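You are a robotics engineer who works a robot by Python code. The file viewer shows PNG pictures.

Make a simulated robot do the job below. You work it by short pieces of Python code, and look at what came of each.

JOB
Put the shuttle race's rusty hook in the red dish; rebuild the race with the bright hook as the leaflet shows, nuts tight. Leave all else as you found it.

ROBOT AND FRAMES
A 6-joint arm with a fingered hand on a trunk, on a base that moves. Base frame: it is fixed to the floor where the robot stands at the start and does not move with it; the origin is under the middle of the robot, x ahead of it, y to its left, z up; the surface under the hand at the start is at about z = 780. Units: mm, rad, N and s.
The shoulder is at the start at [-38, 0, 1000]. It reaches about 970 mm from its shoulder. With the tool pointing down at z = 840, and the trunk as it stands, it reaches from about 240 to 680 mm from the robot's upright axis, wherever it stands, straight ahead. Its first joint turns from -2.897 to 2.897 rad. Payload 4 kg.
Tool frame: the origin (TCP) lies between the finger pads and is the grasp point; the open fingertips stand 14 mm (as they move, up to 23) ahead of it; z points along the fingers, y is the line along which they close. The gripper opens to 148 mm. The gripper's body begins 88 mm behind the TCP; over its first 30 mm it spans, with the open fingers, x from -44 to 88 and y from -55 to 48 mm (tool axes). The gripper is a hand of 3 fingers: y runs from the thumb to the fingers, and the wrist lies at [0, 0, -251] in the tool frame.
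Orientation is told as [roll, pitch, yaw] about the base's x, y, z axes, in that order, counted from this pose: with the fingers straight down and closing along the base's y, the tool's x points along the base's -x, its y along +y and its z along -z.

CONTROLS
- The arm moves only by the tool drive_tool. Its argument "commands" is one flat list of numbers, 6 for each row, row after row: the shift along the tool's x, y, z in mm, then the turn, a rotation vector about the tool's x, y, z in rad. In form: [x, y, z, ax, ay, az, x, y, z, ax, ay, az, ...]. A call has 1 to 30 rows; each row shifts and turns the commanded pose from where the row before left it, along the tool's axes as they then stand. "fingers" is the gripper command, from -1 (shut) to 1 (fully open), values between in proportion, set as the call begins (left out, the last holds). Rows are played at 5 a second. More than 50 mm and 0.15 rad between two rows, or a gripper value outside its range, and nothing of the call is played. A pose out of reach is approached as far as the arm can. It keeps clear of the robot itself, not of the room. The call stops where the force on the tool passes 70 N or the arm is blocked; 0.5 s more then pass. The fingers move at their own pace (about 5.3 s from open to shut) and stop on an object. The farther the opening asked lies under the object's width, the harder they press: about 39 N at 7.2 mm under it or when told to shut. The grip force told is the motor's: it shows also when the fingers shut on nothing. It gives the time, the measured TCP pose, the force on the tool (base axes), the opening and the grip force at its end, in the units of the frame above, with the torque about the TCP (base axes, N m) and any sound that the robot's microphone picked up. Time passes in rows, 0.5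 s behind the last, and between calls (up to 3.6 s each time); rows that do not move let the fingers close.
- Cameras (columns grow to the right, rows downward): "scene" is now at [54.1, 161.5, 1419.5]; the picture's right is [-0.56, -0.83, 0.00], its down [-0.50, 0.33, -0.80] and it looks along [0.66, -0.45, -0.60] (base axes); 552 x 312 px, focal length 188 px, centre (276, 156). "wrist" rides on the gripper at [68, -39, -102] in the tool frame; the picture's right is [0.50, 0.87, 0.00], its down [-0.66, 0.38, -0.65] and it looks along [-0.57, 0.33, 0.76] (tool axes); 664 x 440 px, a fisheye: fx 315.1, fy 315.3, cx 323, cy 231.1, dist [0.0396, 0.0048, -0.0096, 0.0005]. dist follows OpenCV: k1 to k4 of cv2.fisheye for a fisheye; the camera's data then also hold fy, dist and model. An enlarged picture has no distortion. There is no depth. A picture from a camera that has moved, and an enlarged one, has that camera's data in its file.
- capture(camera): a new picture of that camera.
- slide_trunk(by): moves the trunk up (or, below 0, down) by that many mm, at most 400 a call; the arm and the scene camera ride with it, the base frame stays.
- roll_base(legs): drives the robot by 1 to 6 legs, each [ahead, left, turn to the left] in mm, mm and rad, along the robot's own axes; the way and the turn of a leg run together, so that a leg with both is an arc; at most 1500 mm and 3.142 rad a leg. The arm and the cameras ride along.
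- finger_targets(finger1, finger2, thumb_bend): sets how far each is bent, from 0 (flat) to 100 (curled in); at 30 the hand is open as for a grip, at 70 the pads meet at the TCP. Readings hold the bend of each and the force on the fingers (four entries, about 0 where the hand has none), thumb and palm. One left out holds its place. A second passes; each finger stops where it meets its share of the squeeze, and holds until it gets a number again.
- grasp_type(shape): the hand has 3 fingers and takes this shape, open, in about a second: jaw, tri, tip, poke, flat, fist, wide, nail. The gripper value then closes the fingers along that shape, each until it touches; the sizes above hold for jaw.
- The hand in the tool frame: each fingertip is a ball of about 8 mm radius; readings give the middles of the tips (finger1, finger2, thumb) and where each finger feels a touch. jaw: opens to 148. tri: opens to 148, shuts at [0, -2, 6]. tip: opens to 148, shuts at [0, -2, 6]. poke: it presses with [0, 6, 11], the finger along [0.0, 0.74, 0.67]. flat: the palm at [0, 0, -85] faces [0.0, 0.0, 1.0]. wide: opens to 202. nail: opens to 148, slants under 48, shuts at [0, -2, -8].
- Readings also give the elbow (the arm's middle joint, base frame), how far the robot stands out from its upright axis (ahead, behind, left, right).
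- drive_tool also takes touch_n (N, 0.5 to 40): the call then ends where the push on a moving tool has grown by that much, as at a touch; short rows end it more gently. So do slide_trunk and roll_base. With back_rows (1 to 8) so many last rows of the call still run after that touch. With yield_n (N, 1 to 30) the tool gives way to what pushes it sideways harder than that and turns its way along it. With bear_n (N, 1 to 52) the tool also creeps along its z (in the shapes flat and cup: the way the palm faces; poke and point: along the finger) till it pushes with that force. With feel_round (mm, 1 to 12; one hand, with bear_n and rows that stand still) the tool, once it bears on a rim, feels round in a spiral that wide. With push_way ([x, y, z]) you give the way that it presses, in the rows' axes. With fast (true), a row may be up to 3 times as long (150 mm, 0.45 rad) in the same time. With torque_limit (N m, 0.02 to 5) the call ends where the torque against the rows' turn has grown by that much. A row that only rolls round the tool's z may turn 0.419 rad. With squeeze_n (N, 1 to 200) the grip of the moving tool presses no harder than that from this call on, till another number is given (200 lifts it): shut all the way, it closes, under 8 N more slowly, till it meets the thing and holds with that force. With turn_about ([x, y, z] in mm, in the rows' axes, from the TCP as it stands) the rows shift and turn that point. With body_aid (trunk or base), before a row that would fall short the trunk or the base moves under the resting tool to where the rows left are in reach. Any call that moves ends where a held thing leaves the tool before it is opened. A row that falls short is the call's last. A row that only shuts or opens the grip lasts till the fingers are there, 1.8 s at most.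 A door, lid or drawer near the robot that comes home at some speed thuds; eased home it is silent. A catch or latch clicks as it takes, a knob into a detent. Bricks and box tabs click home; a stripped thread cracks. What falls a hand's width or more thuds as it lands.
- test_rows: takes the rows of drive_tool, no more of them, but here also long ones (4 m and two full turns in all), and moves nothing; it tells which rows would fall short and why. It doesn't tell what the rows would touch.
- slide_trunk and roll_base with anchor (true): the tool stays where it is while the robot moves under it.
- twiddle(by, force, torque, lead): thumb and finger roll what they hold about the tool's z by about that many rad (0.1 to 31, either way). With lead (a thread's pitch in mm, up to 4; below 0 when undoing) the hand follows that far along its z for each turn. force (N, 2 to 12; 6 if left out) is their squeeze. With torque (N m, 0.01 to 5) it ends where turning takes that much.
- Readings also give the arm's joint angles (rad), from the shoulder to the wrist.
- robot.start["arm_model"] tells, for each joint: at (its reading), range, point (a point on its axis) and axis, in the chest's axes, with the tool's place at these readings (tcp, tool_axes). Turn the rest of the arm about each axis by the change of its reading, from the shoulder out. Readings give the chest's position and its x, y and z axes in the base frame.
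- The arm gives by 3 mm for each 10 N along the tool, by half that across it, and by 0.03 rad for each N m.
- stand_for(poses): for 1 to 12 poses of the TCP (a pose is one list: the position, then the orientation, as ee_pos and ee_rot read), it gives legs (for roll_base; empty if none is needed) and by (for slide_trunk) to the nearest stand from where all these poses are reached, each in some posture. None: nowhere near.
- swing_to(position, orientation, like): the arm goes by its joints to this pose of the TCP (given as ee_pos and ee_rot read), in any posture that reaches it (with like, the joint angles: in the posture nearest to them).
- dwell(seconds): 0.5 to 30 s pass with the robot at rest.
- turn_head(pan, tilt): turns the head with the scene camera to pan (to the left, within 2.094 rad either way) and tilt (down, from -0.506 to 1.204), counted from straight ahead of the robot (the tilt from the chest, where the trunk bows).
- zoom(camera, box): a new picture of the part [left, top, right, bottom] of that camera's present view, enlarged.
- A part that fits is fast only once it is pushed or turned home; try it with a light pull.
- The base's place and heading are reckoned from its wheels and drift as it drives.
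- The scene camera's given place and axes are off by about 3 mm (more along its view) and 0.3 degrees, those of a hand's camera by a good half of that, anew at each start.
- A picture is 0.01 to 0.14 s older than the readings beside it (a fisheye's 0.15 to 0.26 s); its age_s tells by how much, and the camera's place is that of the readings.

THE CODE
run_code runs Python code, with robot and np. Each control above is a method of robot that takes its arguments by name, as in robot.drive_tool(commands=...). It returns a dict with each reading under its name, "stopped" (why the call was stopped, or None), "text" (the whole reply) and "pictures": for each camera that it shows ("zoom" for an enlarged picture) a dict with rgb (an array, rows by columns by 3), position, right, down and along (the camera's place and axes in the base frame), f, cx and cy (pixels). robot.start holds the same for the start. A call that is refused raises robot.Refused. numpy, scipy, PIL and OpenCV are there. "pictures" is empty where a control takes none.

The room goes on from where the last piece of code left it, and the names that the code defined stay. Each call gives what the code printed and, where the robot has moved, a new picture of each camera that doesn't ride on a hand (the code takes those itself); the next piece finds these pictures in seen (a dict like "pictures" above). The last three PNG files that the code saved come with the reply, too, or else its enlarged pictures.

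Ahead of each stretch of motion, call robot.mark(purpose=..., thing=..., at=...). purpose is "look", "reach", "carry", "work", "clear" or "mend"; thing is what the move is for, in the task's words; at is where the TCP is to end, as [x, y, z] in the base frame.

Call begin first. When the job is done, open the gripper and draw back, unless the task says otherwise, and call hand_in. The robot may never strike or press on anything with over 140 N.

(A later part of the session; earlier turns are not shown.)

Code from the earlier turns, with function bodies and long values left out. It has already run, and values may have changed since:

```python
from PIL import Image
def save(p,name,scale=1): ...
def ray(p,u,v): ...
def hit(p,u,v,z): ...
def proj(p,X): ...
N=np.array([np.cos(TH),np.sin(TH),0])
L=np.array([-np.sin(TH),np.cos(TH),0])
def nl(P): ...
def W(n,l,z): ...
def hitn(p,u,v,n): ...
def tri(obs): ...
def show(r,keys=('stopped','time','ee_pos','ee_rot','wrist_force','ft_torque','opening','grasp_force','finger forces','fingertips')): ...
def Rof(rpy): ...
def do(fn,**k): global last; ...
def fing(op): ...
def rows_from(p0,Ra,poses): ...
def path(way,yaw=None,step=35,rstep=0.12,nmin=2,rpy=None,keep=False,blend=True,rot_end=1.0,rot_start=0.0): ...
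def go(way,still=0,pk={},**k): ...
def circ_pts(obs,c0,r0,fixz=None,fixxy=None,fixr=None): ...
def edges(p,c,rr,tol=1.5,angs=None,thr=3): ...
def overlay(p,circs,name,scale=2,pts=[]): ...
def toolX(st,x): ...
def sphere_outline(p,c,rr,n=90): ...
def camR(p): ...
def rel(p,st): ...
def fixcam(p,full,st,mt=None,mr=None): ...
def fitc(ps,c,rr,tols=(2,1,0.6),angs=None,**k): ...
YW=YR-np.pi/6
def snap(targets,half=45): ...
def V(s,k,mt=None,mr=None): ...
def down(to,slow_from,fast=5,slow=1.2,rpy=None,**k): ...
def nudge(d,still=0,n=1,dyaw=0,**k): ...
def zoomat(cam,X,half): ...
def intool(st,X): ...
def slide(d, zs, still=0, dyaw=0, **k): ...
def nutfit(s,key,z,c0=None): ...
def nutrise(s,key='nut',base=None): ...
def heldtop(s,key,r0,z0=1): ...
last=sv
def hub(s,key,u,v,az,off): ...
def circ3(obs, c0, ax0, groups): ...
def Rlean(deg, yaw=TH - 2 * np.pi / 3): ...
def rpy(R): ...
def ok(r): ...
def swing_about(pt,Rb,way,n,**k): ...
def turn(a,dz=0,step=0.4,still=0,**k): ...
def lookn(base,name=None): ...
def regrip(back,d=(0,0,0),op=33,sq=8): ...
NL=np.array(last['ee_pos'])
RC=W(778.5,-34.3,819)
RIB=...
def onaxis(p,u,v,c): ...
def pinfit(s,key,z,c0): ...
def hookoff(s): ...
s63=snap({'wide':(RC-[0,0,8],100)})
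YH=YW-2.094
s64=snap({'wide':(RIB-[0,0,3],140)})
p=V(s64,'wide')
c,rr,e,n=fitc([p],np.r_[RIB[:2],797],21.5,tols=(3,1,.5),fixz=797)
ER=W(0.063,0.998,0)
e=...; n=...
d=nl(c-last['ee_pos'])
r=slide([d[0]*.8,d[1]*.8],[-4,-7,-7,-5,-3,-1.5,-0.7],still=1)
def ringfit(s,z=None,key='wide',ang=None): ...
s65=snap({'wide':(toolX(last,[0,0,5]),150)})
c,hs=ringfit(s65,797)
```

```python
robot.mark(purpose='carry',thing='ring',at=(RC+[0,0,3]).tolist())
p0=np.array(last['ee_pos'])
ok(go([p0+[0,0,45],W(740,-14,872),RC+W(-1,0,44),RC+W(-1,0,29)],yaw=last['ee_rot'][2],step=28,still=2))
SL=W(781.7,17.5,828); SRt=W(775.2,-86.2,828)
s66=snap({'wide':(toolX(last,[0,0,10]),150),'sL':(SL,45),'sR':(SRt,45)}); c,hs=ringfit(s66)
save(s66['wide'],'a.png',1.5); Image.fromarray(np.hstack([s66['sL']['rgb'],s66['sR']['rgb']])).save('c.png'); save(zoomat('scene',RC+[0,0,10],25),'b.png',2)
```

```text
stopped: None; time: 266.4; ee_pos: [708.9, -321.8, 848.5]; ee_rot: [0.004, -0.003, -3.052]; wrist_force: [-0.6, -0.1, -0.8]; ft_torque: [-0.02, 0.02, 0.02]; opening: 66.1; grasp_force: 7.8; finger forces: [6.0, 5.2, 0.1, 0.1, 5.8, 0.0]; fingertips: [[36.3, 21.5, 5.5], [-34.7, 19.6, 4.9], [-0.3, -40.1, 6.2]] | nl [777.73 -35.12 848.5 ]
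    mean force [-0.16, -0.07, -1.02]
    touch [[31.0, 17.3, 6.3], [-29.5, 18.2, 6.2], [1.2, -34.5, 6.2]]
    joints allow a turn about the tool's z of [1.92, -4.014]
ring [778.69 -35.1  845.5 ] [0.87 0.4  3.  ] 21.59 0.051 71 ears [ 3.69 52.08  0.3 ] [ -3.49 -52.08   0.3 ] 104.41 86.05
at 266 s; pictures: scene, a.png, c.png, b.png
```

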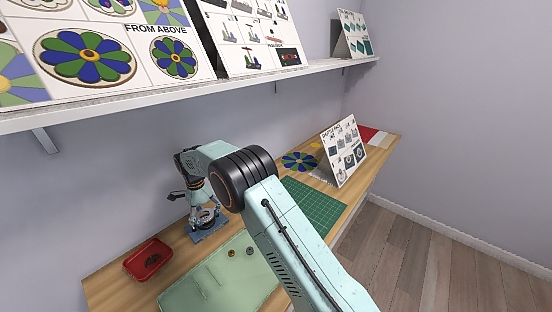

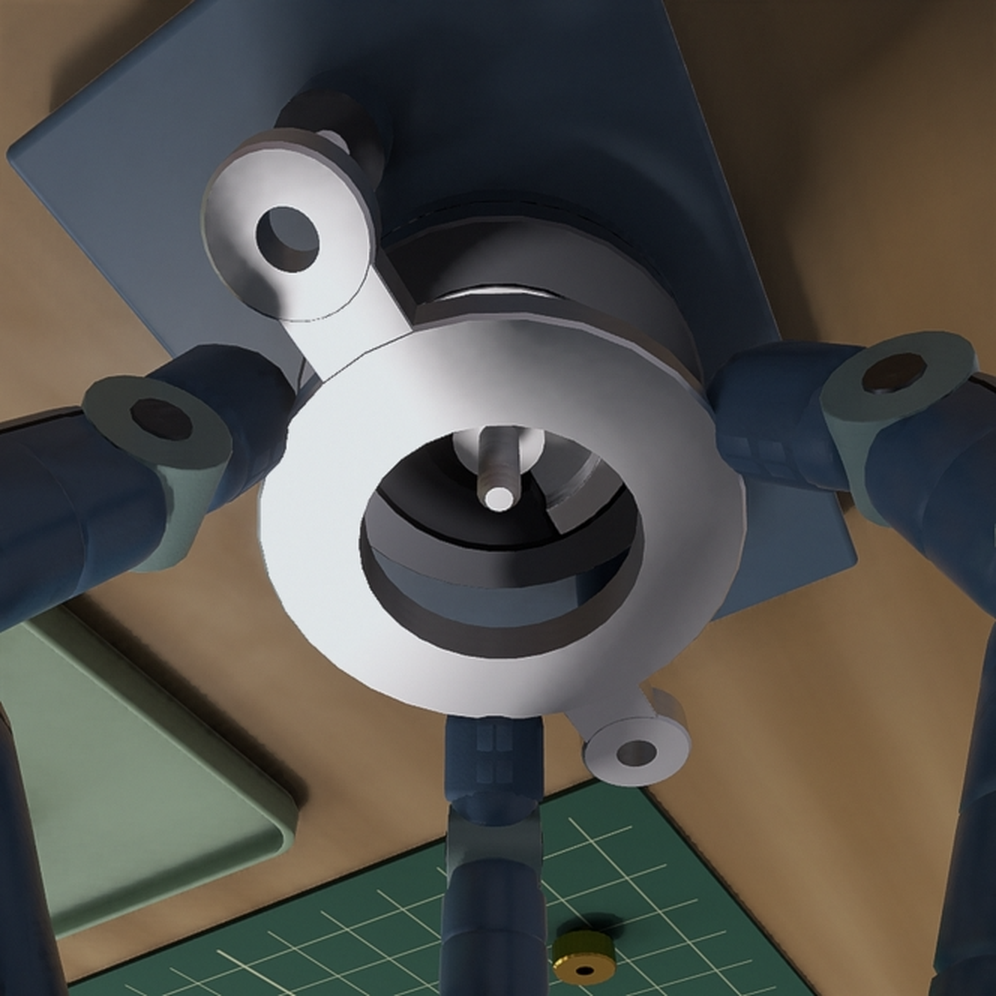

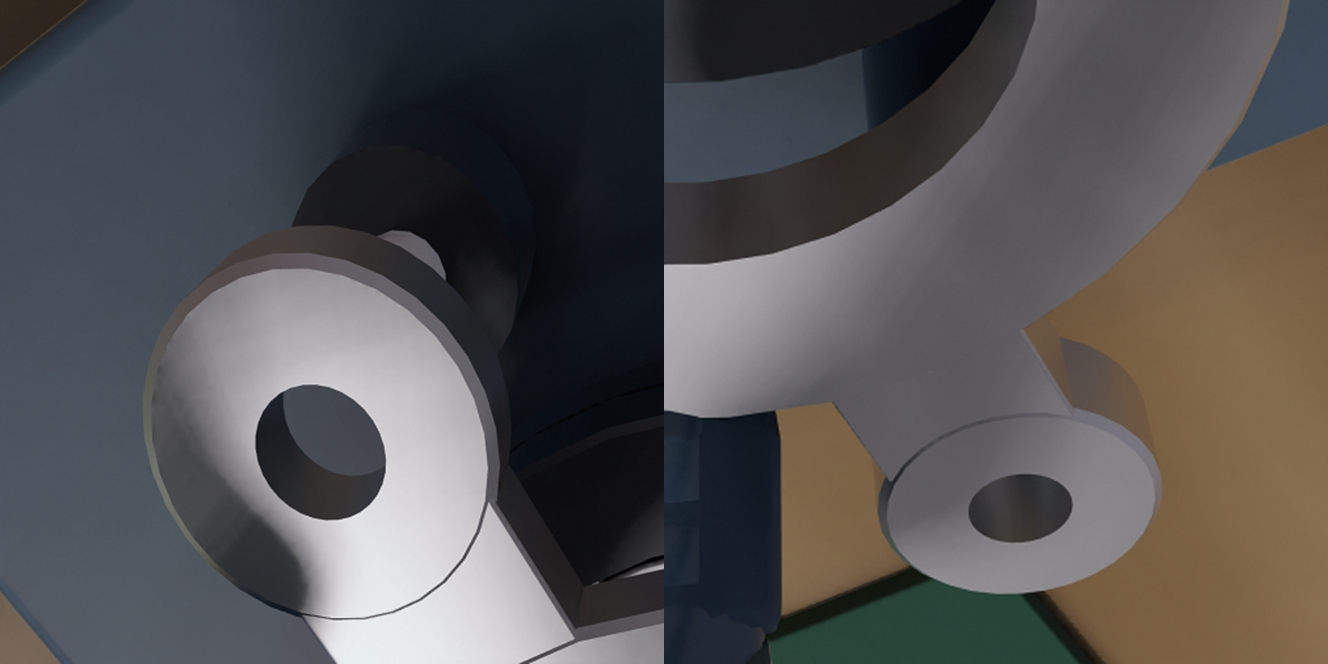

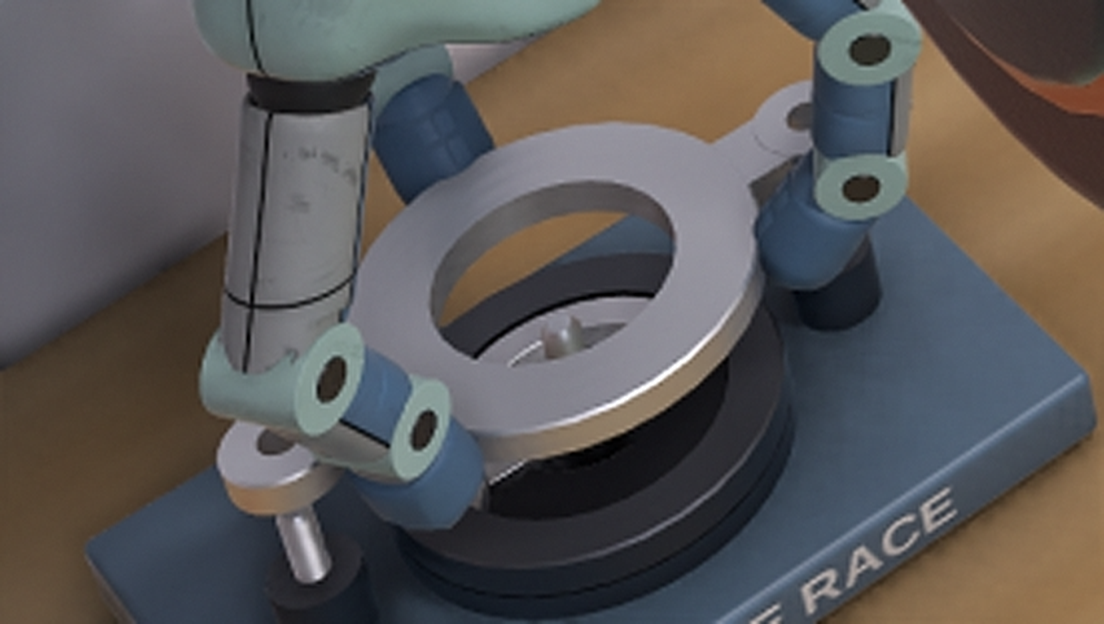

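```python
p=V(s63,'wide')
a,b=hit(p,664/1.5,818/1.5,811),hit(p,263/1.5,118/1.5,811); m=(a+b)/2; dd=nl(b-a); print('posts',nl(m),np.linalg.norm(dd),np.degrees(np.arctan2(dd[1],dd[0])))
pt,r_,e,n=fitc([p],hit(p,497/1.5,620/1.5,833),2.2,tols=(.6,.4),fixz=833); pinoff=pt-m; print('pin',nl(pinoff),r_,e,n)
pl,rp,e,n=fitc([p],b,8,tols=(1,.4),fixz=811); print('post',nl(pl-m),rp,e,n)
pk,pr,e,n=fitc([p],m,26.5,tols=(.5,.3),fixz=811,angs=np.arange(100,265,3)); print('pocket',nl(pk-m),pr,e,n)
print('tips',nl(onaxis(p,676/1.5,892/1.5,a)),nl(onaxis(p,238/1.5,163/1.5,b)))
def raceoff(s):
    c,hs=ringfit(s); p=V(s,'wide')
    pt,r_,e,n=fitc([p],np.r_[c[:2],833],2.2,tols=(1.5,1,.6,.4),fixz=833); print(' pin',nl(pt-pinoff-c),round(r_,2),round(e,3),n)
    pl,r2,e,n=fitc([V(s,'sL')],np.r_[hs[0][:2],811],rp,tols=(1.5,.8,.4),fixz=811,fixr=rp,angs=np.arange(-15,110,3)); print(' post',nl(pl-hs[0]),round(e,3),n)
    overlay(V(s,'sL'),[(pl,rp),(pl,3),(hs[0],3.68)],'c.png',1.2); overlay(p,[(pt,2.2),(pt-pinoff,26.5)],'a.png',1.5)
raceoff(s66)
```

```text
posts [779.94 -32.34 811.  ] 103.38847516036222 86.29599597578716
pin [-0.5  -0.22 22.  ] 2.2505011779232142 0.02126072098405496 72
post [ 3.1  51.26  0.  ] 8.107172216124177 0.034765471453266805 62
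pocket [-0.19 -0.4   0.  ] 26.43270213795786 0.03983323331001287 55
tips [776.62 -83.93 827.65] [783.26  19.29 829.6 ]
ring [778.69 -35.1  845.5 ] [0.87 0.4  3.  ] 21.59 0.051 71 ears [ 3.69 52.08  0.3 ] [ -3.49 -52.08   0.3 ] 104.41 86.05
 pin [  1.27   1.93 -34.5 ] 2.25 0.041 72
 post [  0.84   1.24 -34.8 ] 0.025 20
at 266 s; pictures: c.png, a.png
```

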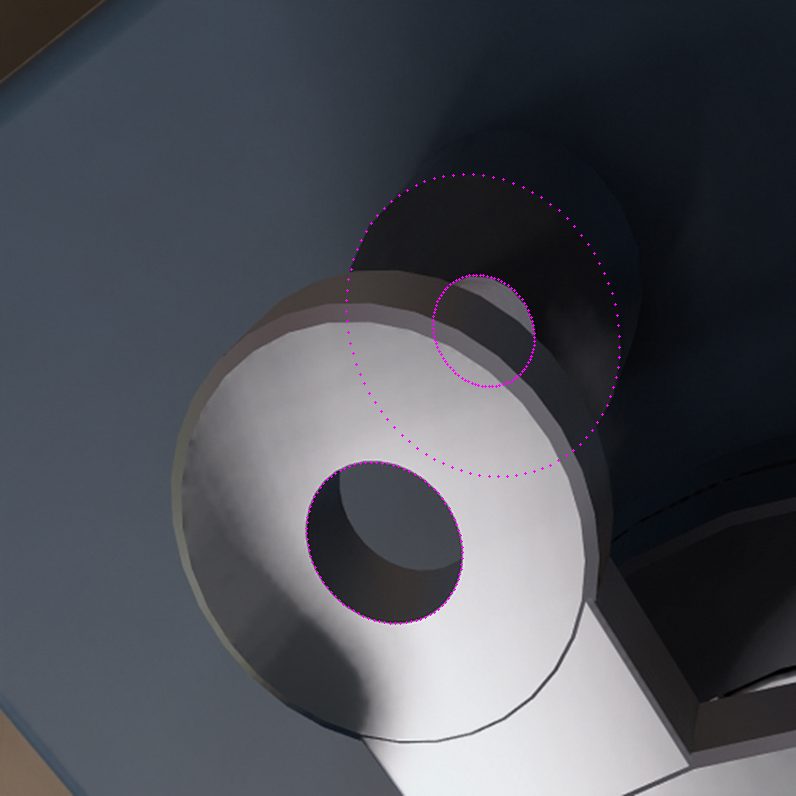

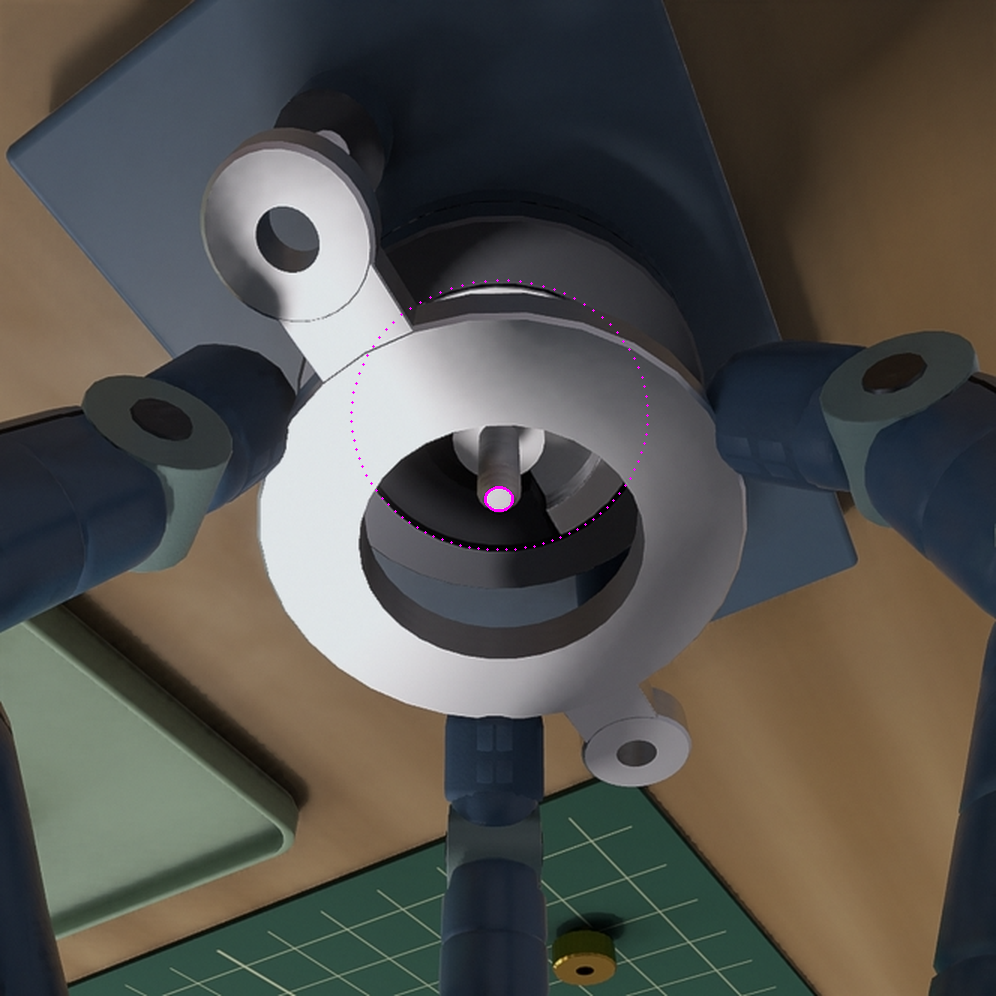

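```python
ok(slide([0.7,0.9],[-2,-3,-2.3],still=2))
s67=snap({'wide':(toolX(last,[0,0,10]),150),'sL':(SL,45),'sR':(SRt,45)}); raceoff(s67)
```

```text
stopped: None; time: 267.5; ee_pos: [708.8, -320.7, 842.0]; ee_rot: [0.004, -0.003, -3.052]; wrist_force: [0.3, -0.4, -1.4]; ft_torque: [0.03, -0.03, 0.0]; opening: 66.1; grasp_force: 7.4; finger forces: [6.2, 5.1, 0.1, 0.0, 6.0, 0.0]; fingertips: [[36.3, 21.5, 5.5], [-34.7, 19.6, 4.9], [-0.2, -40.9, 5.7]] | nl [777.23 -34.14 842.  ]
    mean force [-0.29, -0.09, -0.97]
    touch [[30.8, 18.4, 6.5], [-29.8, 17.9, 6.3], [0.9, -34.9, 6.3]]
    joints allow a turn about the tool's z of [1.92, -4.014]
ring [778.15 -34.07 839.  ] [0.86 0.35 3.  ] 21.6 0.06 70 ears [ 3.53 52.13  0.3 ] [ -3.36 -52.11   0.3 ] 104.47 86.22
 pin [  0.91   0.2  -28.  ] 2.26 0.041 72
 post [  0.7   -0.24 -28.3 ] 0.022 16
at 268 s; pictures: scene, c.png, a.png
```

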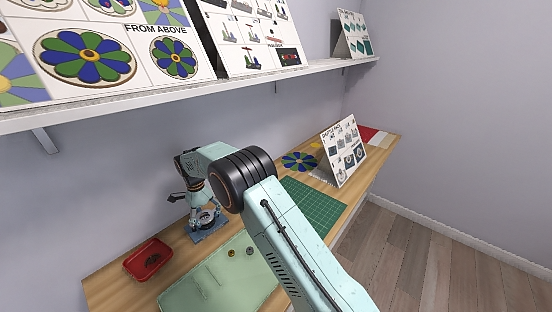

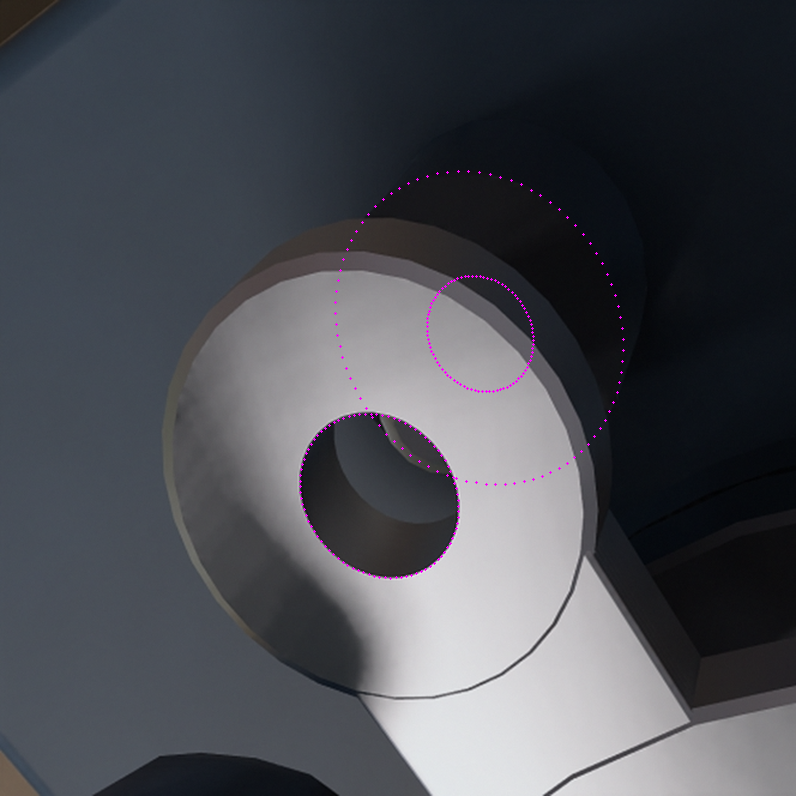

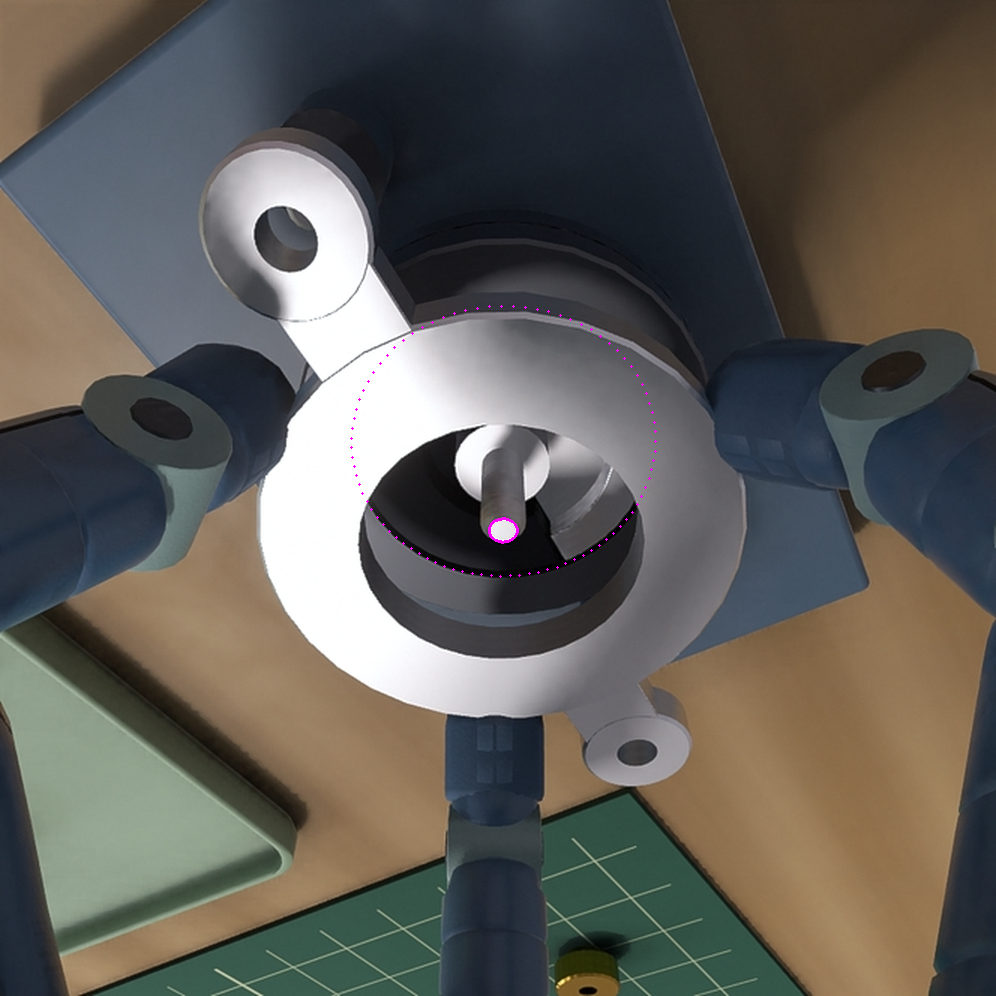

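```python
r=slide([0.6,0.0],[-0.5,-0.8]+[-1.0]*6+[-1.5]*7+[-0.8]*6,touch_n=3); show(r)
s68=snap({'wide':(toolX(last,[0,0,10]),150)}); save(s68['wide'],'a.png',1.5); save(zoomat('scene',RC,25),'b.png',2)
```

```text
stopped: stopped in row 21: the force on the tool changed by as much as was asked; the commanded pose now lies on the row's line, as far along as the tool got; time: 272.2; ee_pos: [709.6, -320.4, 823.5]; ee_rot: [0.004, -0.003, -3.052]; wrist_force: [-0.2, 0.1, 0.3]; ft_torque: [-0.02, -0.01, 0.0]; opening: 66.0; grasp_force: 6.5; finger forces: [7.3, 5.1, 0.1, 0.0, 6.0, 0.1]; fingertips: [[36.1, 19.6, 4.3], [-35.2, 20.9, 6.0], [-0.2, -40.9, 5.7]] | nl [777.86 -33.56 823.5 ]
    touch [[30.7, 17.7, 5.3], [-30.7, 19.4, 5.8], [0.8, -35.3, 5.8]]
    joints allow a turn about the tool's z of [1.92, -4.014]
    stopped in row 21 the force on the tool changed by as much as was asked; the commanded pose now lies on the row's line, as far along as the tool got
at 272 s; pictures: scene, a.png, b.png
```

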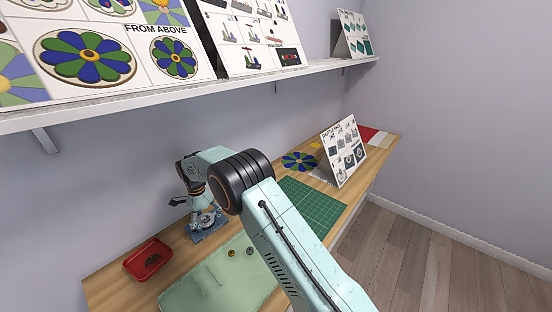

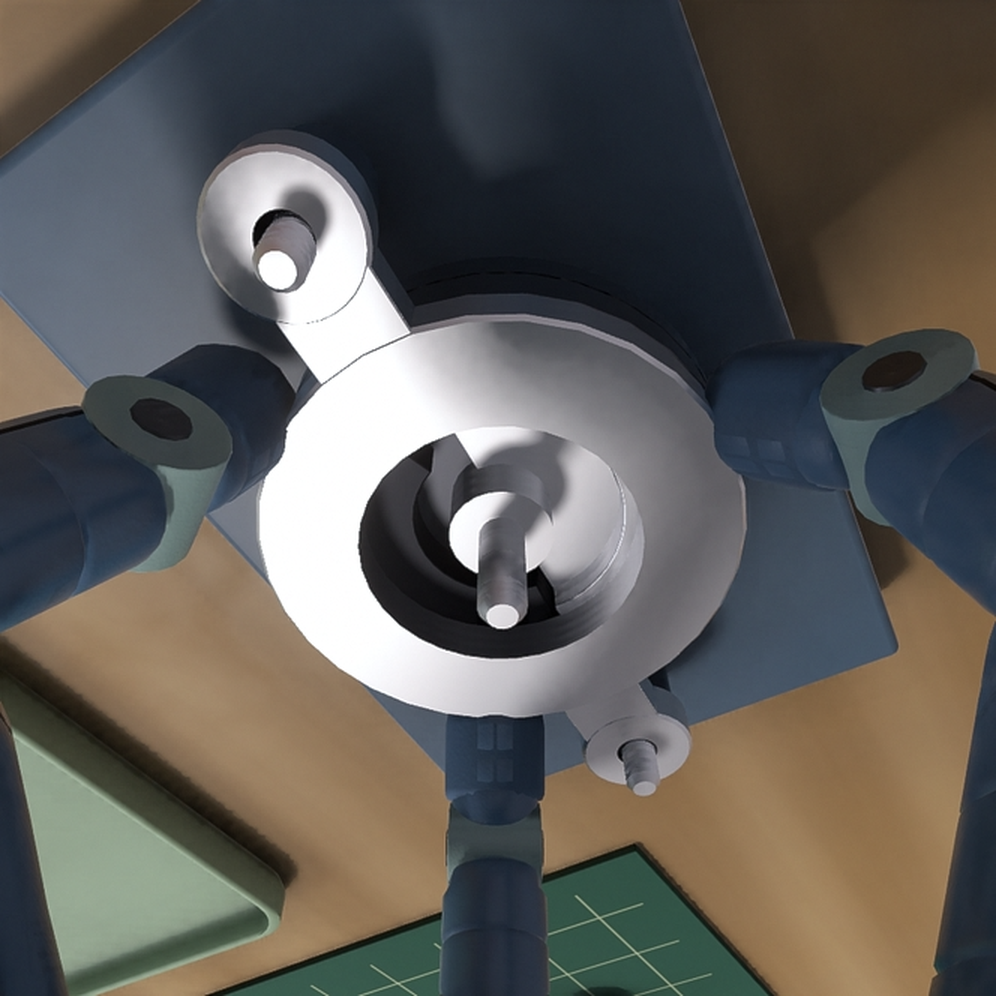

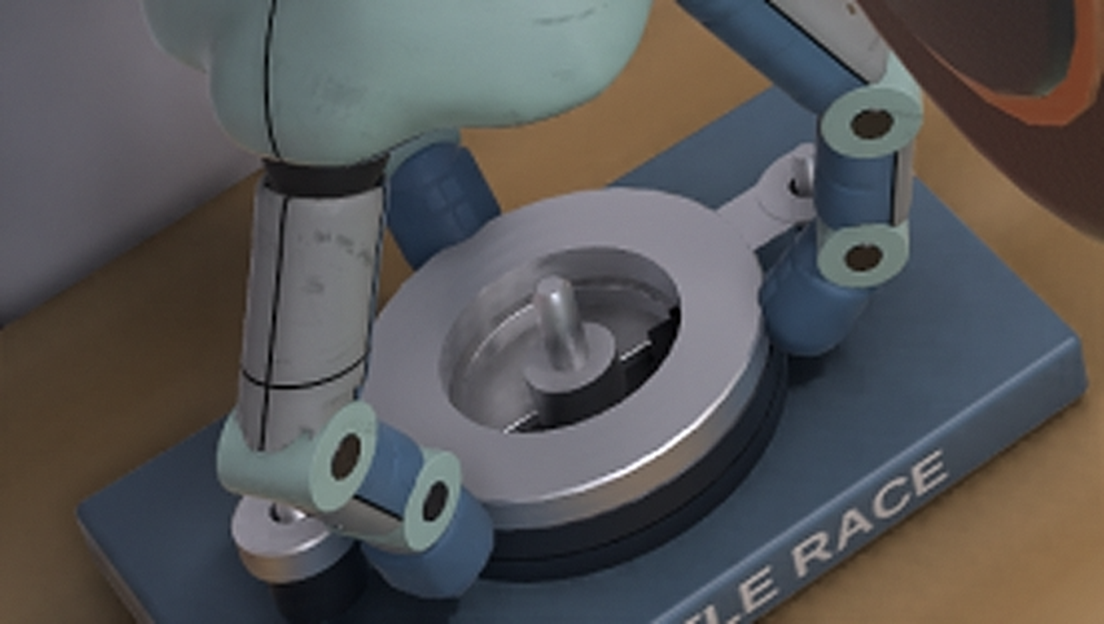

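```python
robot.mark(purpose='clear',thing='ring',at=(RC+[0,0,45]).tolist())
ok(do('drive_tool',commands=[0.]*6,fingers=fing(84)))
s69=snap({'wide':(toolX(last,[0,0,10]),150)}); ringfit(s69,819.5)
YT=YW+1.6
robot.mark(purpose='reach',thing='left nut',at=NL.tolist())
ok(slide([0,0],[6,13,16]))
p0=np.array(last['ee_pos'])
ok(go([p0+W(-25,0,14),NL+W(15,0,62),NL+[0,0,26]],yaw=YT-1.85,step=40,rstep=0.148,fingers=fing(34)) if False else go([p0+W(-25,0,14),NL+W(15,0,62),NL+[0,0,26]],yaw=YW,step=40,rstep=0.148,fingers=fing(34),still=2))
s70=snap({'nut':(np.r_[NL[:2],798],45)})
c,rr,e,n=nutfit(s70,'nut',798,np.r_[NL[:2],798]); d=nl(c-last['ee_pos']); print(nl(c),d,rr,e,n)
overlay(V(s70,'nut'),[(c,rr)],'a.png',1); save(zoomat('scene',RC,25),'b.png',2)
```

```text
stopped: None; time: 273.1; ee_pos: [709.5, -320.3, 823.3]; ee_rot: [0.004, -0.003, -3.052]; wrist_force: [0.4, 0.0, 0.0]; ft_torque: [-0.01, 0.04, 0.03]; opening: 83.9; grasp_force: 0.1; finger forces: [0.0, 0.1, 0.0, 0.0, 0.0, 0.0]; fingertips: [[43.9, 25.2, 6.1], [-42.7, 25.2, 5.7], [0.1, -49.9, 6.4]] | nl [777.73 -33.51 823.3 ]
    mean force [0.17, -0.26, 0.19]
    joints allow a turn about the tool's z of [1.92, -4.014]
ring [778.24 -34.25 819.5 ] [0.13 0.88 3.8 ] 21.76 0.046 72 ears [ 2.77 52.32  0.3 ] [ -3.35 -51.97   0.3 ] 104.47 86.64
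stopped: None; time: 274.2; ee_pos: [710.0, -320.4, 856.3]; ee_rot: [0.004, -0.003, -3.052]; wrist_force: [0.6, -0.7, -0.3]; ft_torque: [0.0, 0.02, -0.02]; opening: 84.1; grasp_force: 0.1; finger forces: [0.1, 0.0, 0.1, 0.0, 0.0, 0.0]; fingertips: [[43.9, 25.2, 6.1], [-42.7, 25.2, 5.7], [0.1, -49.9, 6.4]] | nl [778.23 -33.41 856.3 ]
    joints allow a turn about the tool's z of [1.92, -4.014]
stopped: None; time: 278.1; ee_pos: [545.4, -243.7, 826.4]; ee_rot: [-0.003, 0.0, -0.963]; wrist_force: [-0.8, -0.3, -0.4]; ft_torque: [-0.01, -0.06, 0.01]; opening: 32.9; grasp_force: 0.0; finger forces: [0.0, 0.1, 0.0, 0.0, 0.1, 0.0]; fingertips: [[20.9, 11.8, 6.0], [-21.5, 11.7, 6.5], [-0.4, -25.2, 5.5]] | nl [596.91 -23.42 826.4 ]
    mean force [-0.18, -0.09, 0.04]
    joints allow a turn about the tool's z of [4.014, -1.745]
[598.76 -21.99 798.  ] [  1.85   1.43 -28.4 ] 3.3818571683863916 0.017623684717272825 72
at 278 s; pictures: scene, a.png, b.png
```

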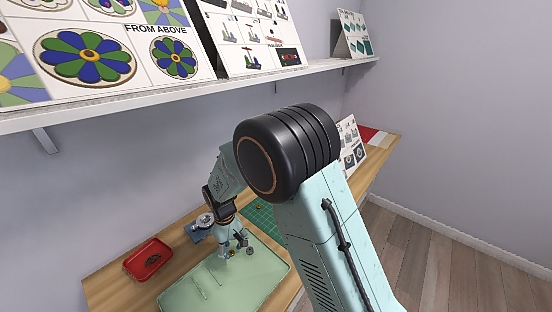

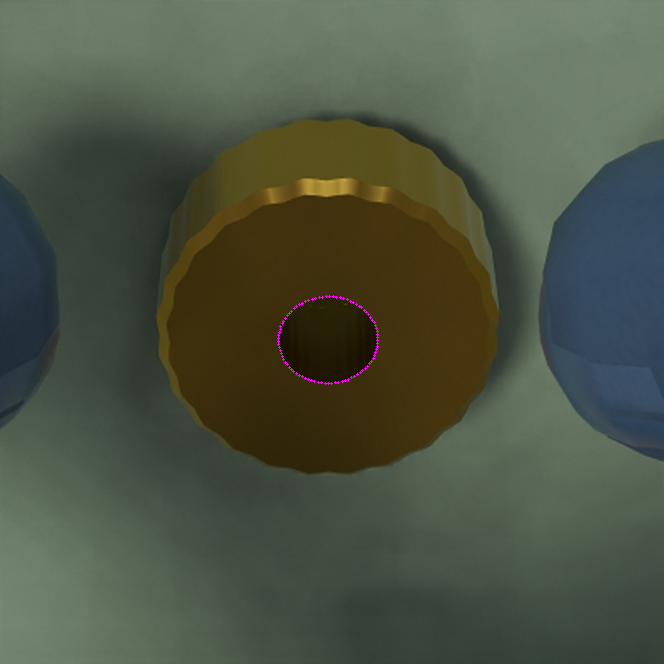

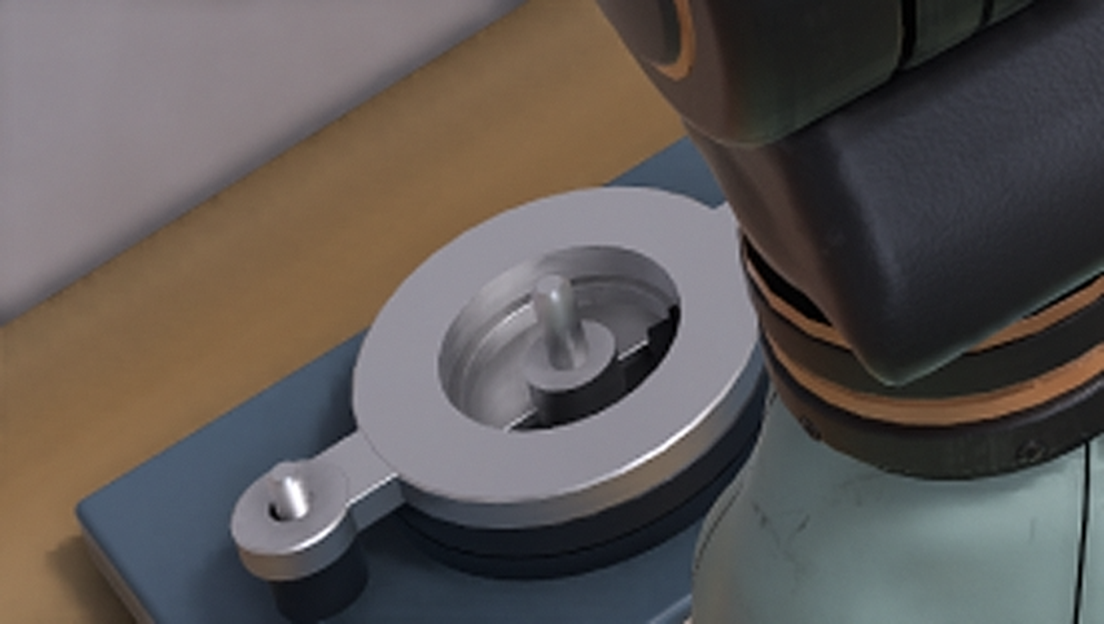

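```python
r=slide([d[0]*.75,d[1]*.75],[-4,-7,-7,-4.5,-2.3,-1],still=2); show(r)
s71=snap({'nut':(toolX(last,[0,0,4]),50)})
c,rr,e,n=nutfit(s71,'nut',798); d=nl(c-last['ee_pos']); print(nl(c),d,rr,e,n)
ok(nudge([d[0]*.7,d[1]*.7,0],still=4,fingers=-1,squeeze_n=5))
s72=snap({'nut':(toolX(last,[0,0,4]),50)}); print(heldtop(s72,'nut',3.43,2.5))
Image.fromarray(np.hstack([s71['nut']['rgb'],s72['nut']['rgb']])).save('a.png')
```

```text
stopped: None; time: 279.7; ee_pos: [548.9, -242.3, 800.6]; ee_rot: [-0.003, 0.0, -0.965]; wrist_force: [-0.2, -0.3, -0.2]; ft_torque: [0.0, 0.01, 0.0]; opening: 32.9; grasp_force: 0.0; finger forces: [0.0, 0.0, 0.0, 0.0, 0.0, 0.1]; fingertips: [[20.9, 11.8, 6.0], [-21.5, 11.7, 6.5], [-0.4, -25.2, 5.5]] | nl [599.64 -20.82 800.6 ]
    mean force [0.02, 0.06, 0.5]
    joints allow a turn about the tool's z of [4.014, -1.745]
[598.63 -21.13 798.  ] [-1.01 -0.32 -2.6 ] 3.3853633820493174 0.022655964369033166 72
stopped: None; time: 281.5; ee_pos: [546.9, -243.3, 801.1]; ee_rot: [-0.003, 0.0, -0.965]; wrist_force: [-0.4, 0.2, 0.4]; ft_torque: [0.02, -0.01, -0.02]; opening: 18.1; grasp_force: 5.4; finger forces: [4.7, 4.9, 0.0, 0.0, 4.0, 0.1]; fingertips: [[14.8, 7.8, 5.9], [-14.6, 8.0, 6.1], [-0.3, -17.0, 6.6]] | nl [598.15 -22.49 801.1 ]
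    mean force [-0.25, -0.11, -0.34]
    touch [[9.3, 5.7, 5.7], [-9.9, 7.6, 5.2], [0.2, -11.1, 5.8]]
    joints allow a turn about the tool's z of [4.014, -1.745]
(array([-0.05, -0.08,  3.23]), np.float64(3.42299674013403), np.float64(0.01683949441316801), 72)
at 282 s; pictures: scene, a.png
```

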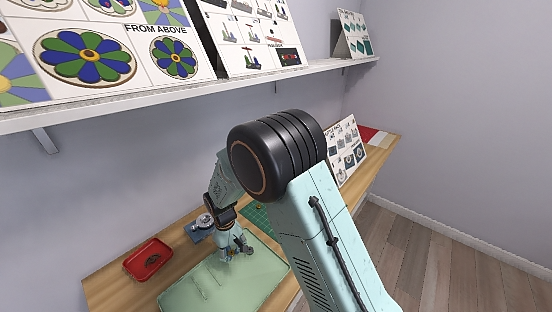

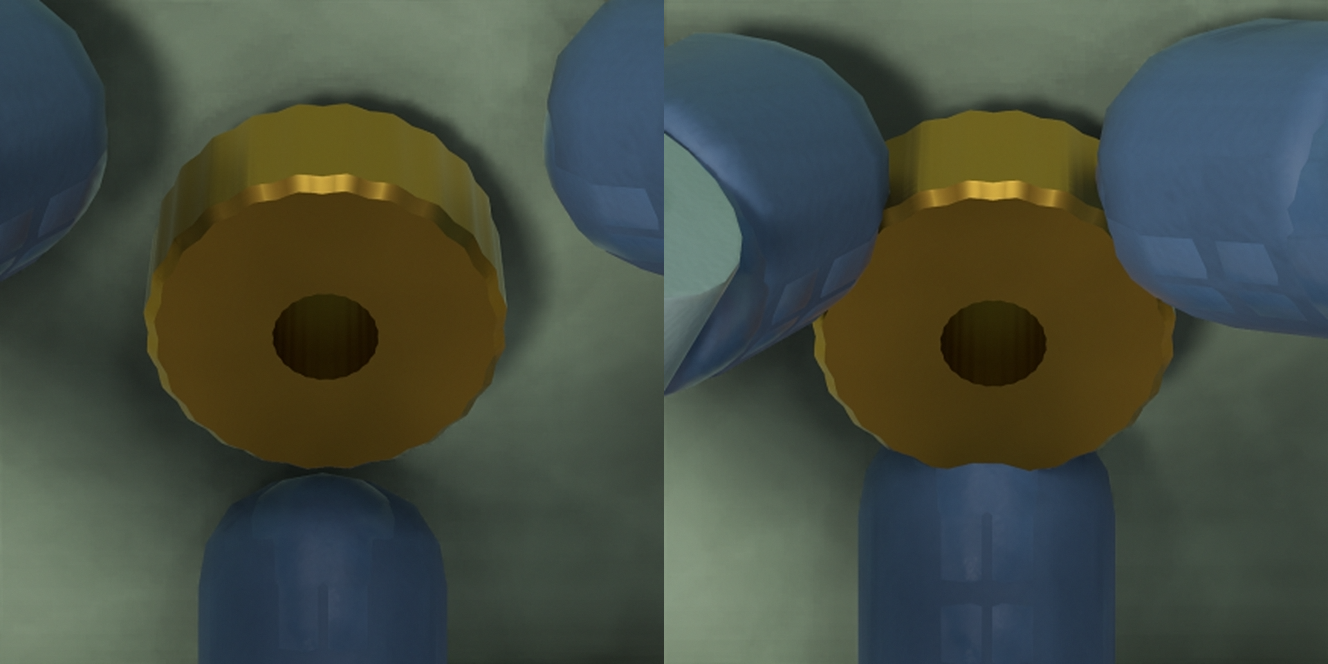

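```python
robot.mark(purpose='carry',thing='left nut',at=(SL+[0,0,11.5]).tolist())
p0=np.array(last['ee_pos'])
ok(go([p0+[0,0,40],W(745,10,866),SL+[0,0,34],SL+[0,0,23]],yaw=YT,step=22,rstep=0.12,still=2))
s73=snap({'nut':(toolX(last,[0,0,12]),62)}); print(heldtop(s73,'nut',3.43,3))
overlay(V(s73,'nut'),[(np.r_[SL[:2],819.3],9.3),(np.r_[SL[:2],819.3],3)],'a.png',1.5); save(zoomat('scene',SL,20),'b.png',2)
```

```text
stopped: None; time: 285.2; ee_pos: [731.3, -273.2, 849.6]; ee_rot: [0.0, 0.001, 0.635]; wrist_force: [0.3, 0.8, -0.1]; ft_torque: [0.0, -0.03, 0.01]; opening: 17.8; grasp_force: 5.0; finger forces: [5.1, 5.0, 0.1, 0.0, 3.4, 0.0]; fingertips: [[14.8, 7.8, 5.9], [-14.9, 9.4, 6.2], [1.1, -15.6, 4.6]] | nl [780.45  18.32 849.6 ]
    mean force [0.56, -0.08, -0.58]
    touch [[9.0, 7.1, 5.6], [-9.7, 6.8, 6.1], [-0.4, -9.4, 6.0]]
    joints allow a turn about the tool's z of [5.585, -0.349]
(array([-0.01, -0.01,  2.87]), np.float64(3.3957751265933993), np.float64(0.02291972229532213), 69)
at 285 s; pictures: scene, a.png, b.png
```

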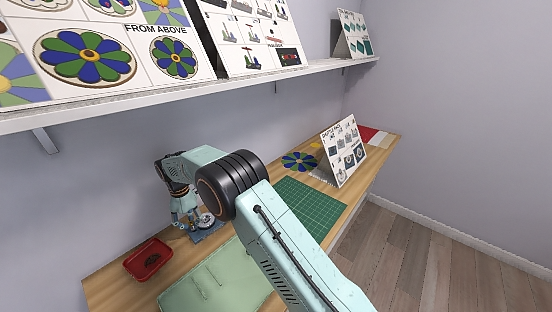

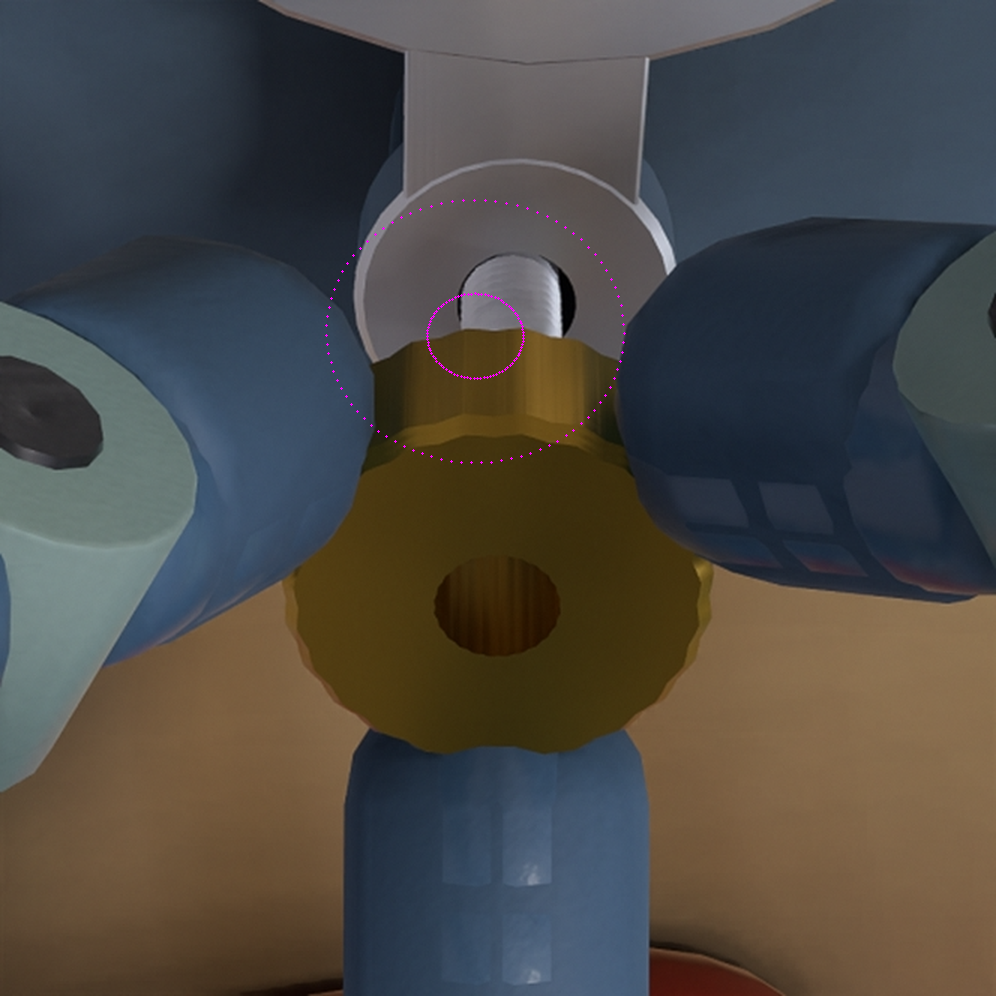

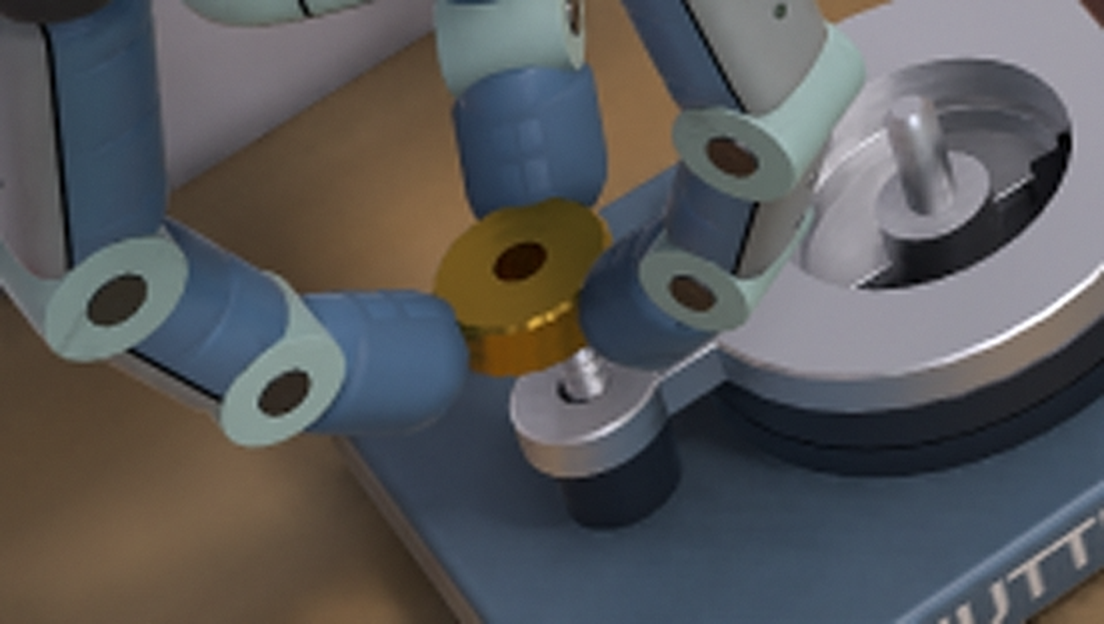

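```python
def earoff(s,studrel=None,key='nut',g=None):
    st=s['st']; p=V(s,key); az=np.degrees(np.arctan2((p['position']-st['ee_pos'])@L,(p['position']-st['ee_pos'])@N))
    c0=np.r_[st['ee_pos'][:2],819.3] if g is None else g
    c,rr,e,n=fitc([p],c0,9.6,tols=(2,1,.6),fixz=819.3,fixr=9.6,angs=az+np.arange(-65,66,2.5))
    ht=heldtop(s,key,3.43,3)[0]; nb_=toolX(st,ht+[0,0,14]); d=nl(c+(0 if studrel is None else studrel)-nb_)
    print('ear',nl(c),round(e,3),n,'held',ht,'d',d); return c,d
p=V(s73,'nut'); stud=hit(p,511/1.5,298/1.5,819.3); c,d=earoff(s73,g=hit(p,517/1.5,307/1.5,819.3)); srel=stud-c; print(nl(srel),nl(stud-last['ee_pos']))
d=nl(stud-last['ee_pos'])
ok(slide([d[0]*.8,d[1]*.85],[-0.5,-1.5],still=2))
s74=snap({'nut':(toolX(last,[0,0,12]),62)}); c,d=earoff(s74,srel)
overlay(V(s74,'nut'),[(c,9.6),(c+srel,3)],'a.png',1.5); save(zoomat('scene',SL,20),'b.png',2)
```

```text
ear [778.84  15.33 819.3 ] 0.071 53 held [-0.01 -0.01  2.87] d [ -1.61  -2.98 -13.43]
[ 0.58 -0.49  0.  ] [ -1.03  -3.48 -30.3 ]
stopped: None; time: 286.1; ee_pos: [731.8, -275.4, 849.4]; ee_rot: [-0.002, 0.001, 0.635]; wrist_force: [-1.1, -0.1, -1.2]; ft_torque: [0.02, 0.01, 0.01]; opening: 18.1; grasp_force: 5.4; finger forces: [5.2, 5.2, 0.0, 0.1, 3.5, 0.2]; fingertips: [[14.8, 8.6, 6.8], [-14.9, 9.4, 6.2], [1.1, -15.6, 4.6]] | nl [781.73  16.47 849.4 ]
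    mean force [0.1, 0.0, 0.27]
    touch [[8.4, 6.6, 4.7], [-9.8, 6.9, 5.9], [-0.2, -9.9, 5.9]]
    joints allow a turn about the tool's z of [5.585, -0.349]
ear [781.38  16.48 819.3 ] 0.13 52 held [0.15 0.25 3.12] d [  0.51  -0.45 -12.98]
at 286 s; pictures: scene, a.png, b.png
```

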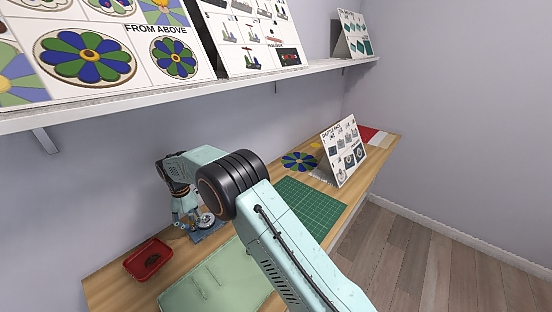

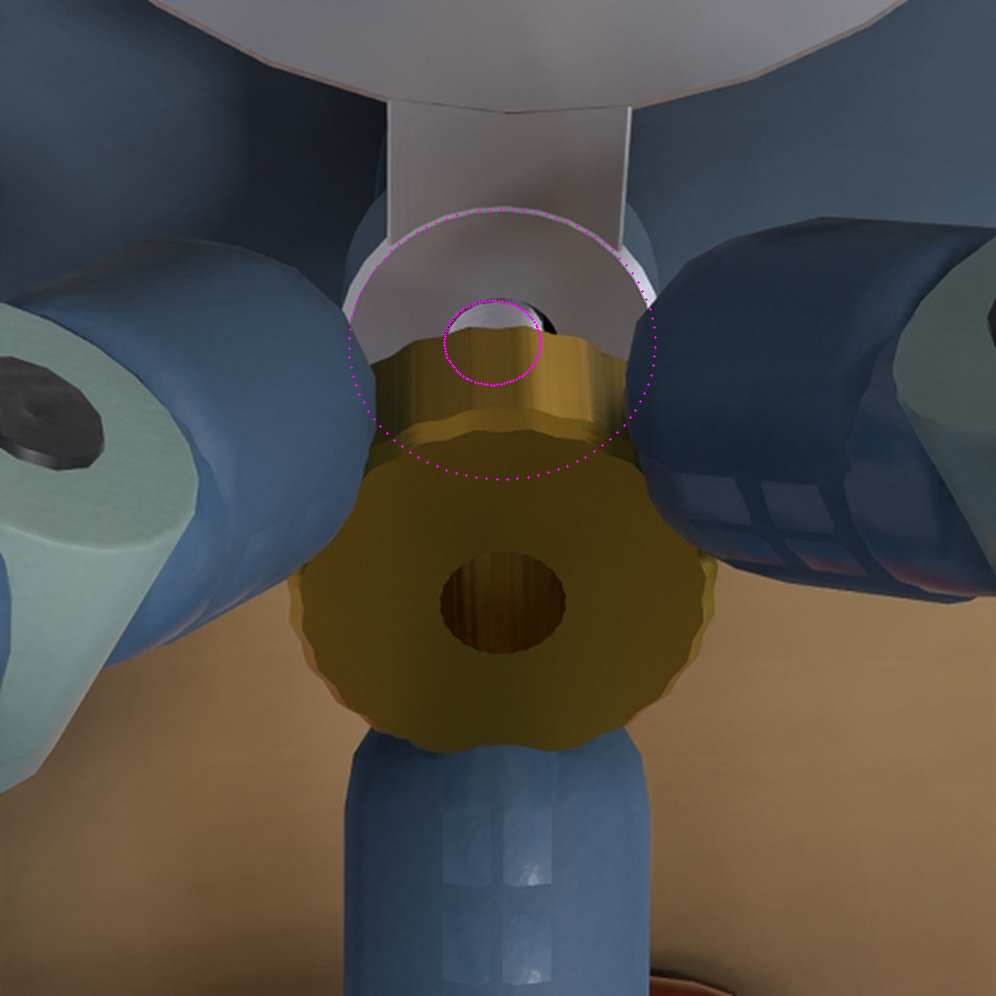

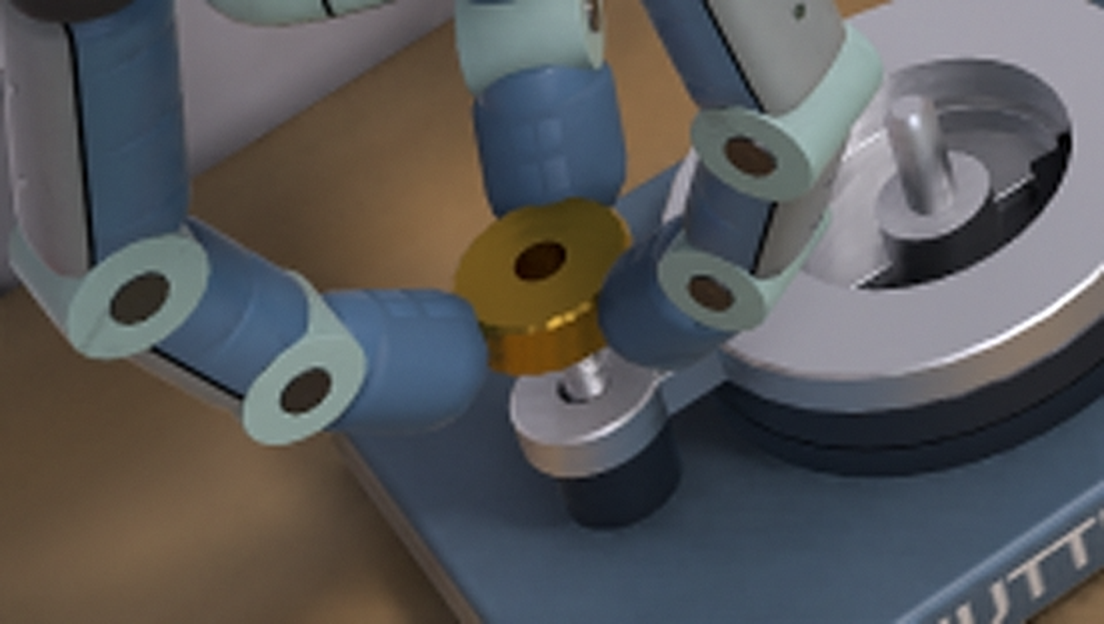

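```python
r=slide([0.3,-0.3],[-0.8]*15,touch_n=2); show(r)
s75=snap({'nut':(toolX(last,[0,0,4]),50)}); c,d=earoff(s75,srel)
save(s75['nut'],'a.png',1); save(zoomat('scene',SL,20),'b.png',2)
```

```text
stopped: stopped in row 12: the force on the tool changed by as much as was asked; the commanded pose now lies on the row's line, as far along as the tool got; time: 289.0; ee_pos: [730.6, -274.9, 840.7]; ee_rot: [0.0, 0.001, 0.635]; wrist_force: [0.1, -0.1, -1.4]; ft_torque: [0.01, 0.01, 0.01]; opening: 17.5; grasp_force: 5.1; finger forces: [5.7, 5.2, 0.0, 0.0, 3.6, 0.1]; fingertips: [[13.5, 6.9, 5.8], [-15.5, 7.7, 6.1], [0.2, -16.8, 5.9]] | nl [780.43  16.49 840.7 ]
    touch [[8.4, 7.3, 6.0], [-9.7, 7.1, 5.8], [0.4, -10.3, 5.8]]
    joints allow a turn about the tool's z of [5.585, -0.349]
    stopped in row 12 the force on the tool changed by as much as was asked; the commanded pose now lies on the row's line, as far along as the tool got
ear [780.3   17.71 819.3 ] 0.117 45 held [-0.14 -0.24  3.11] d [ 0.18  0.76 -4.29]
at 289 s; pictures: scene, a.png, b.png
```

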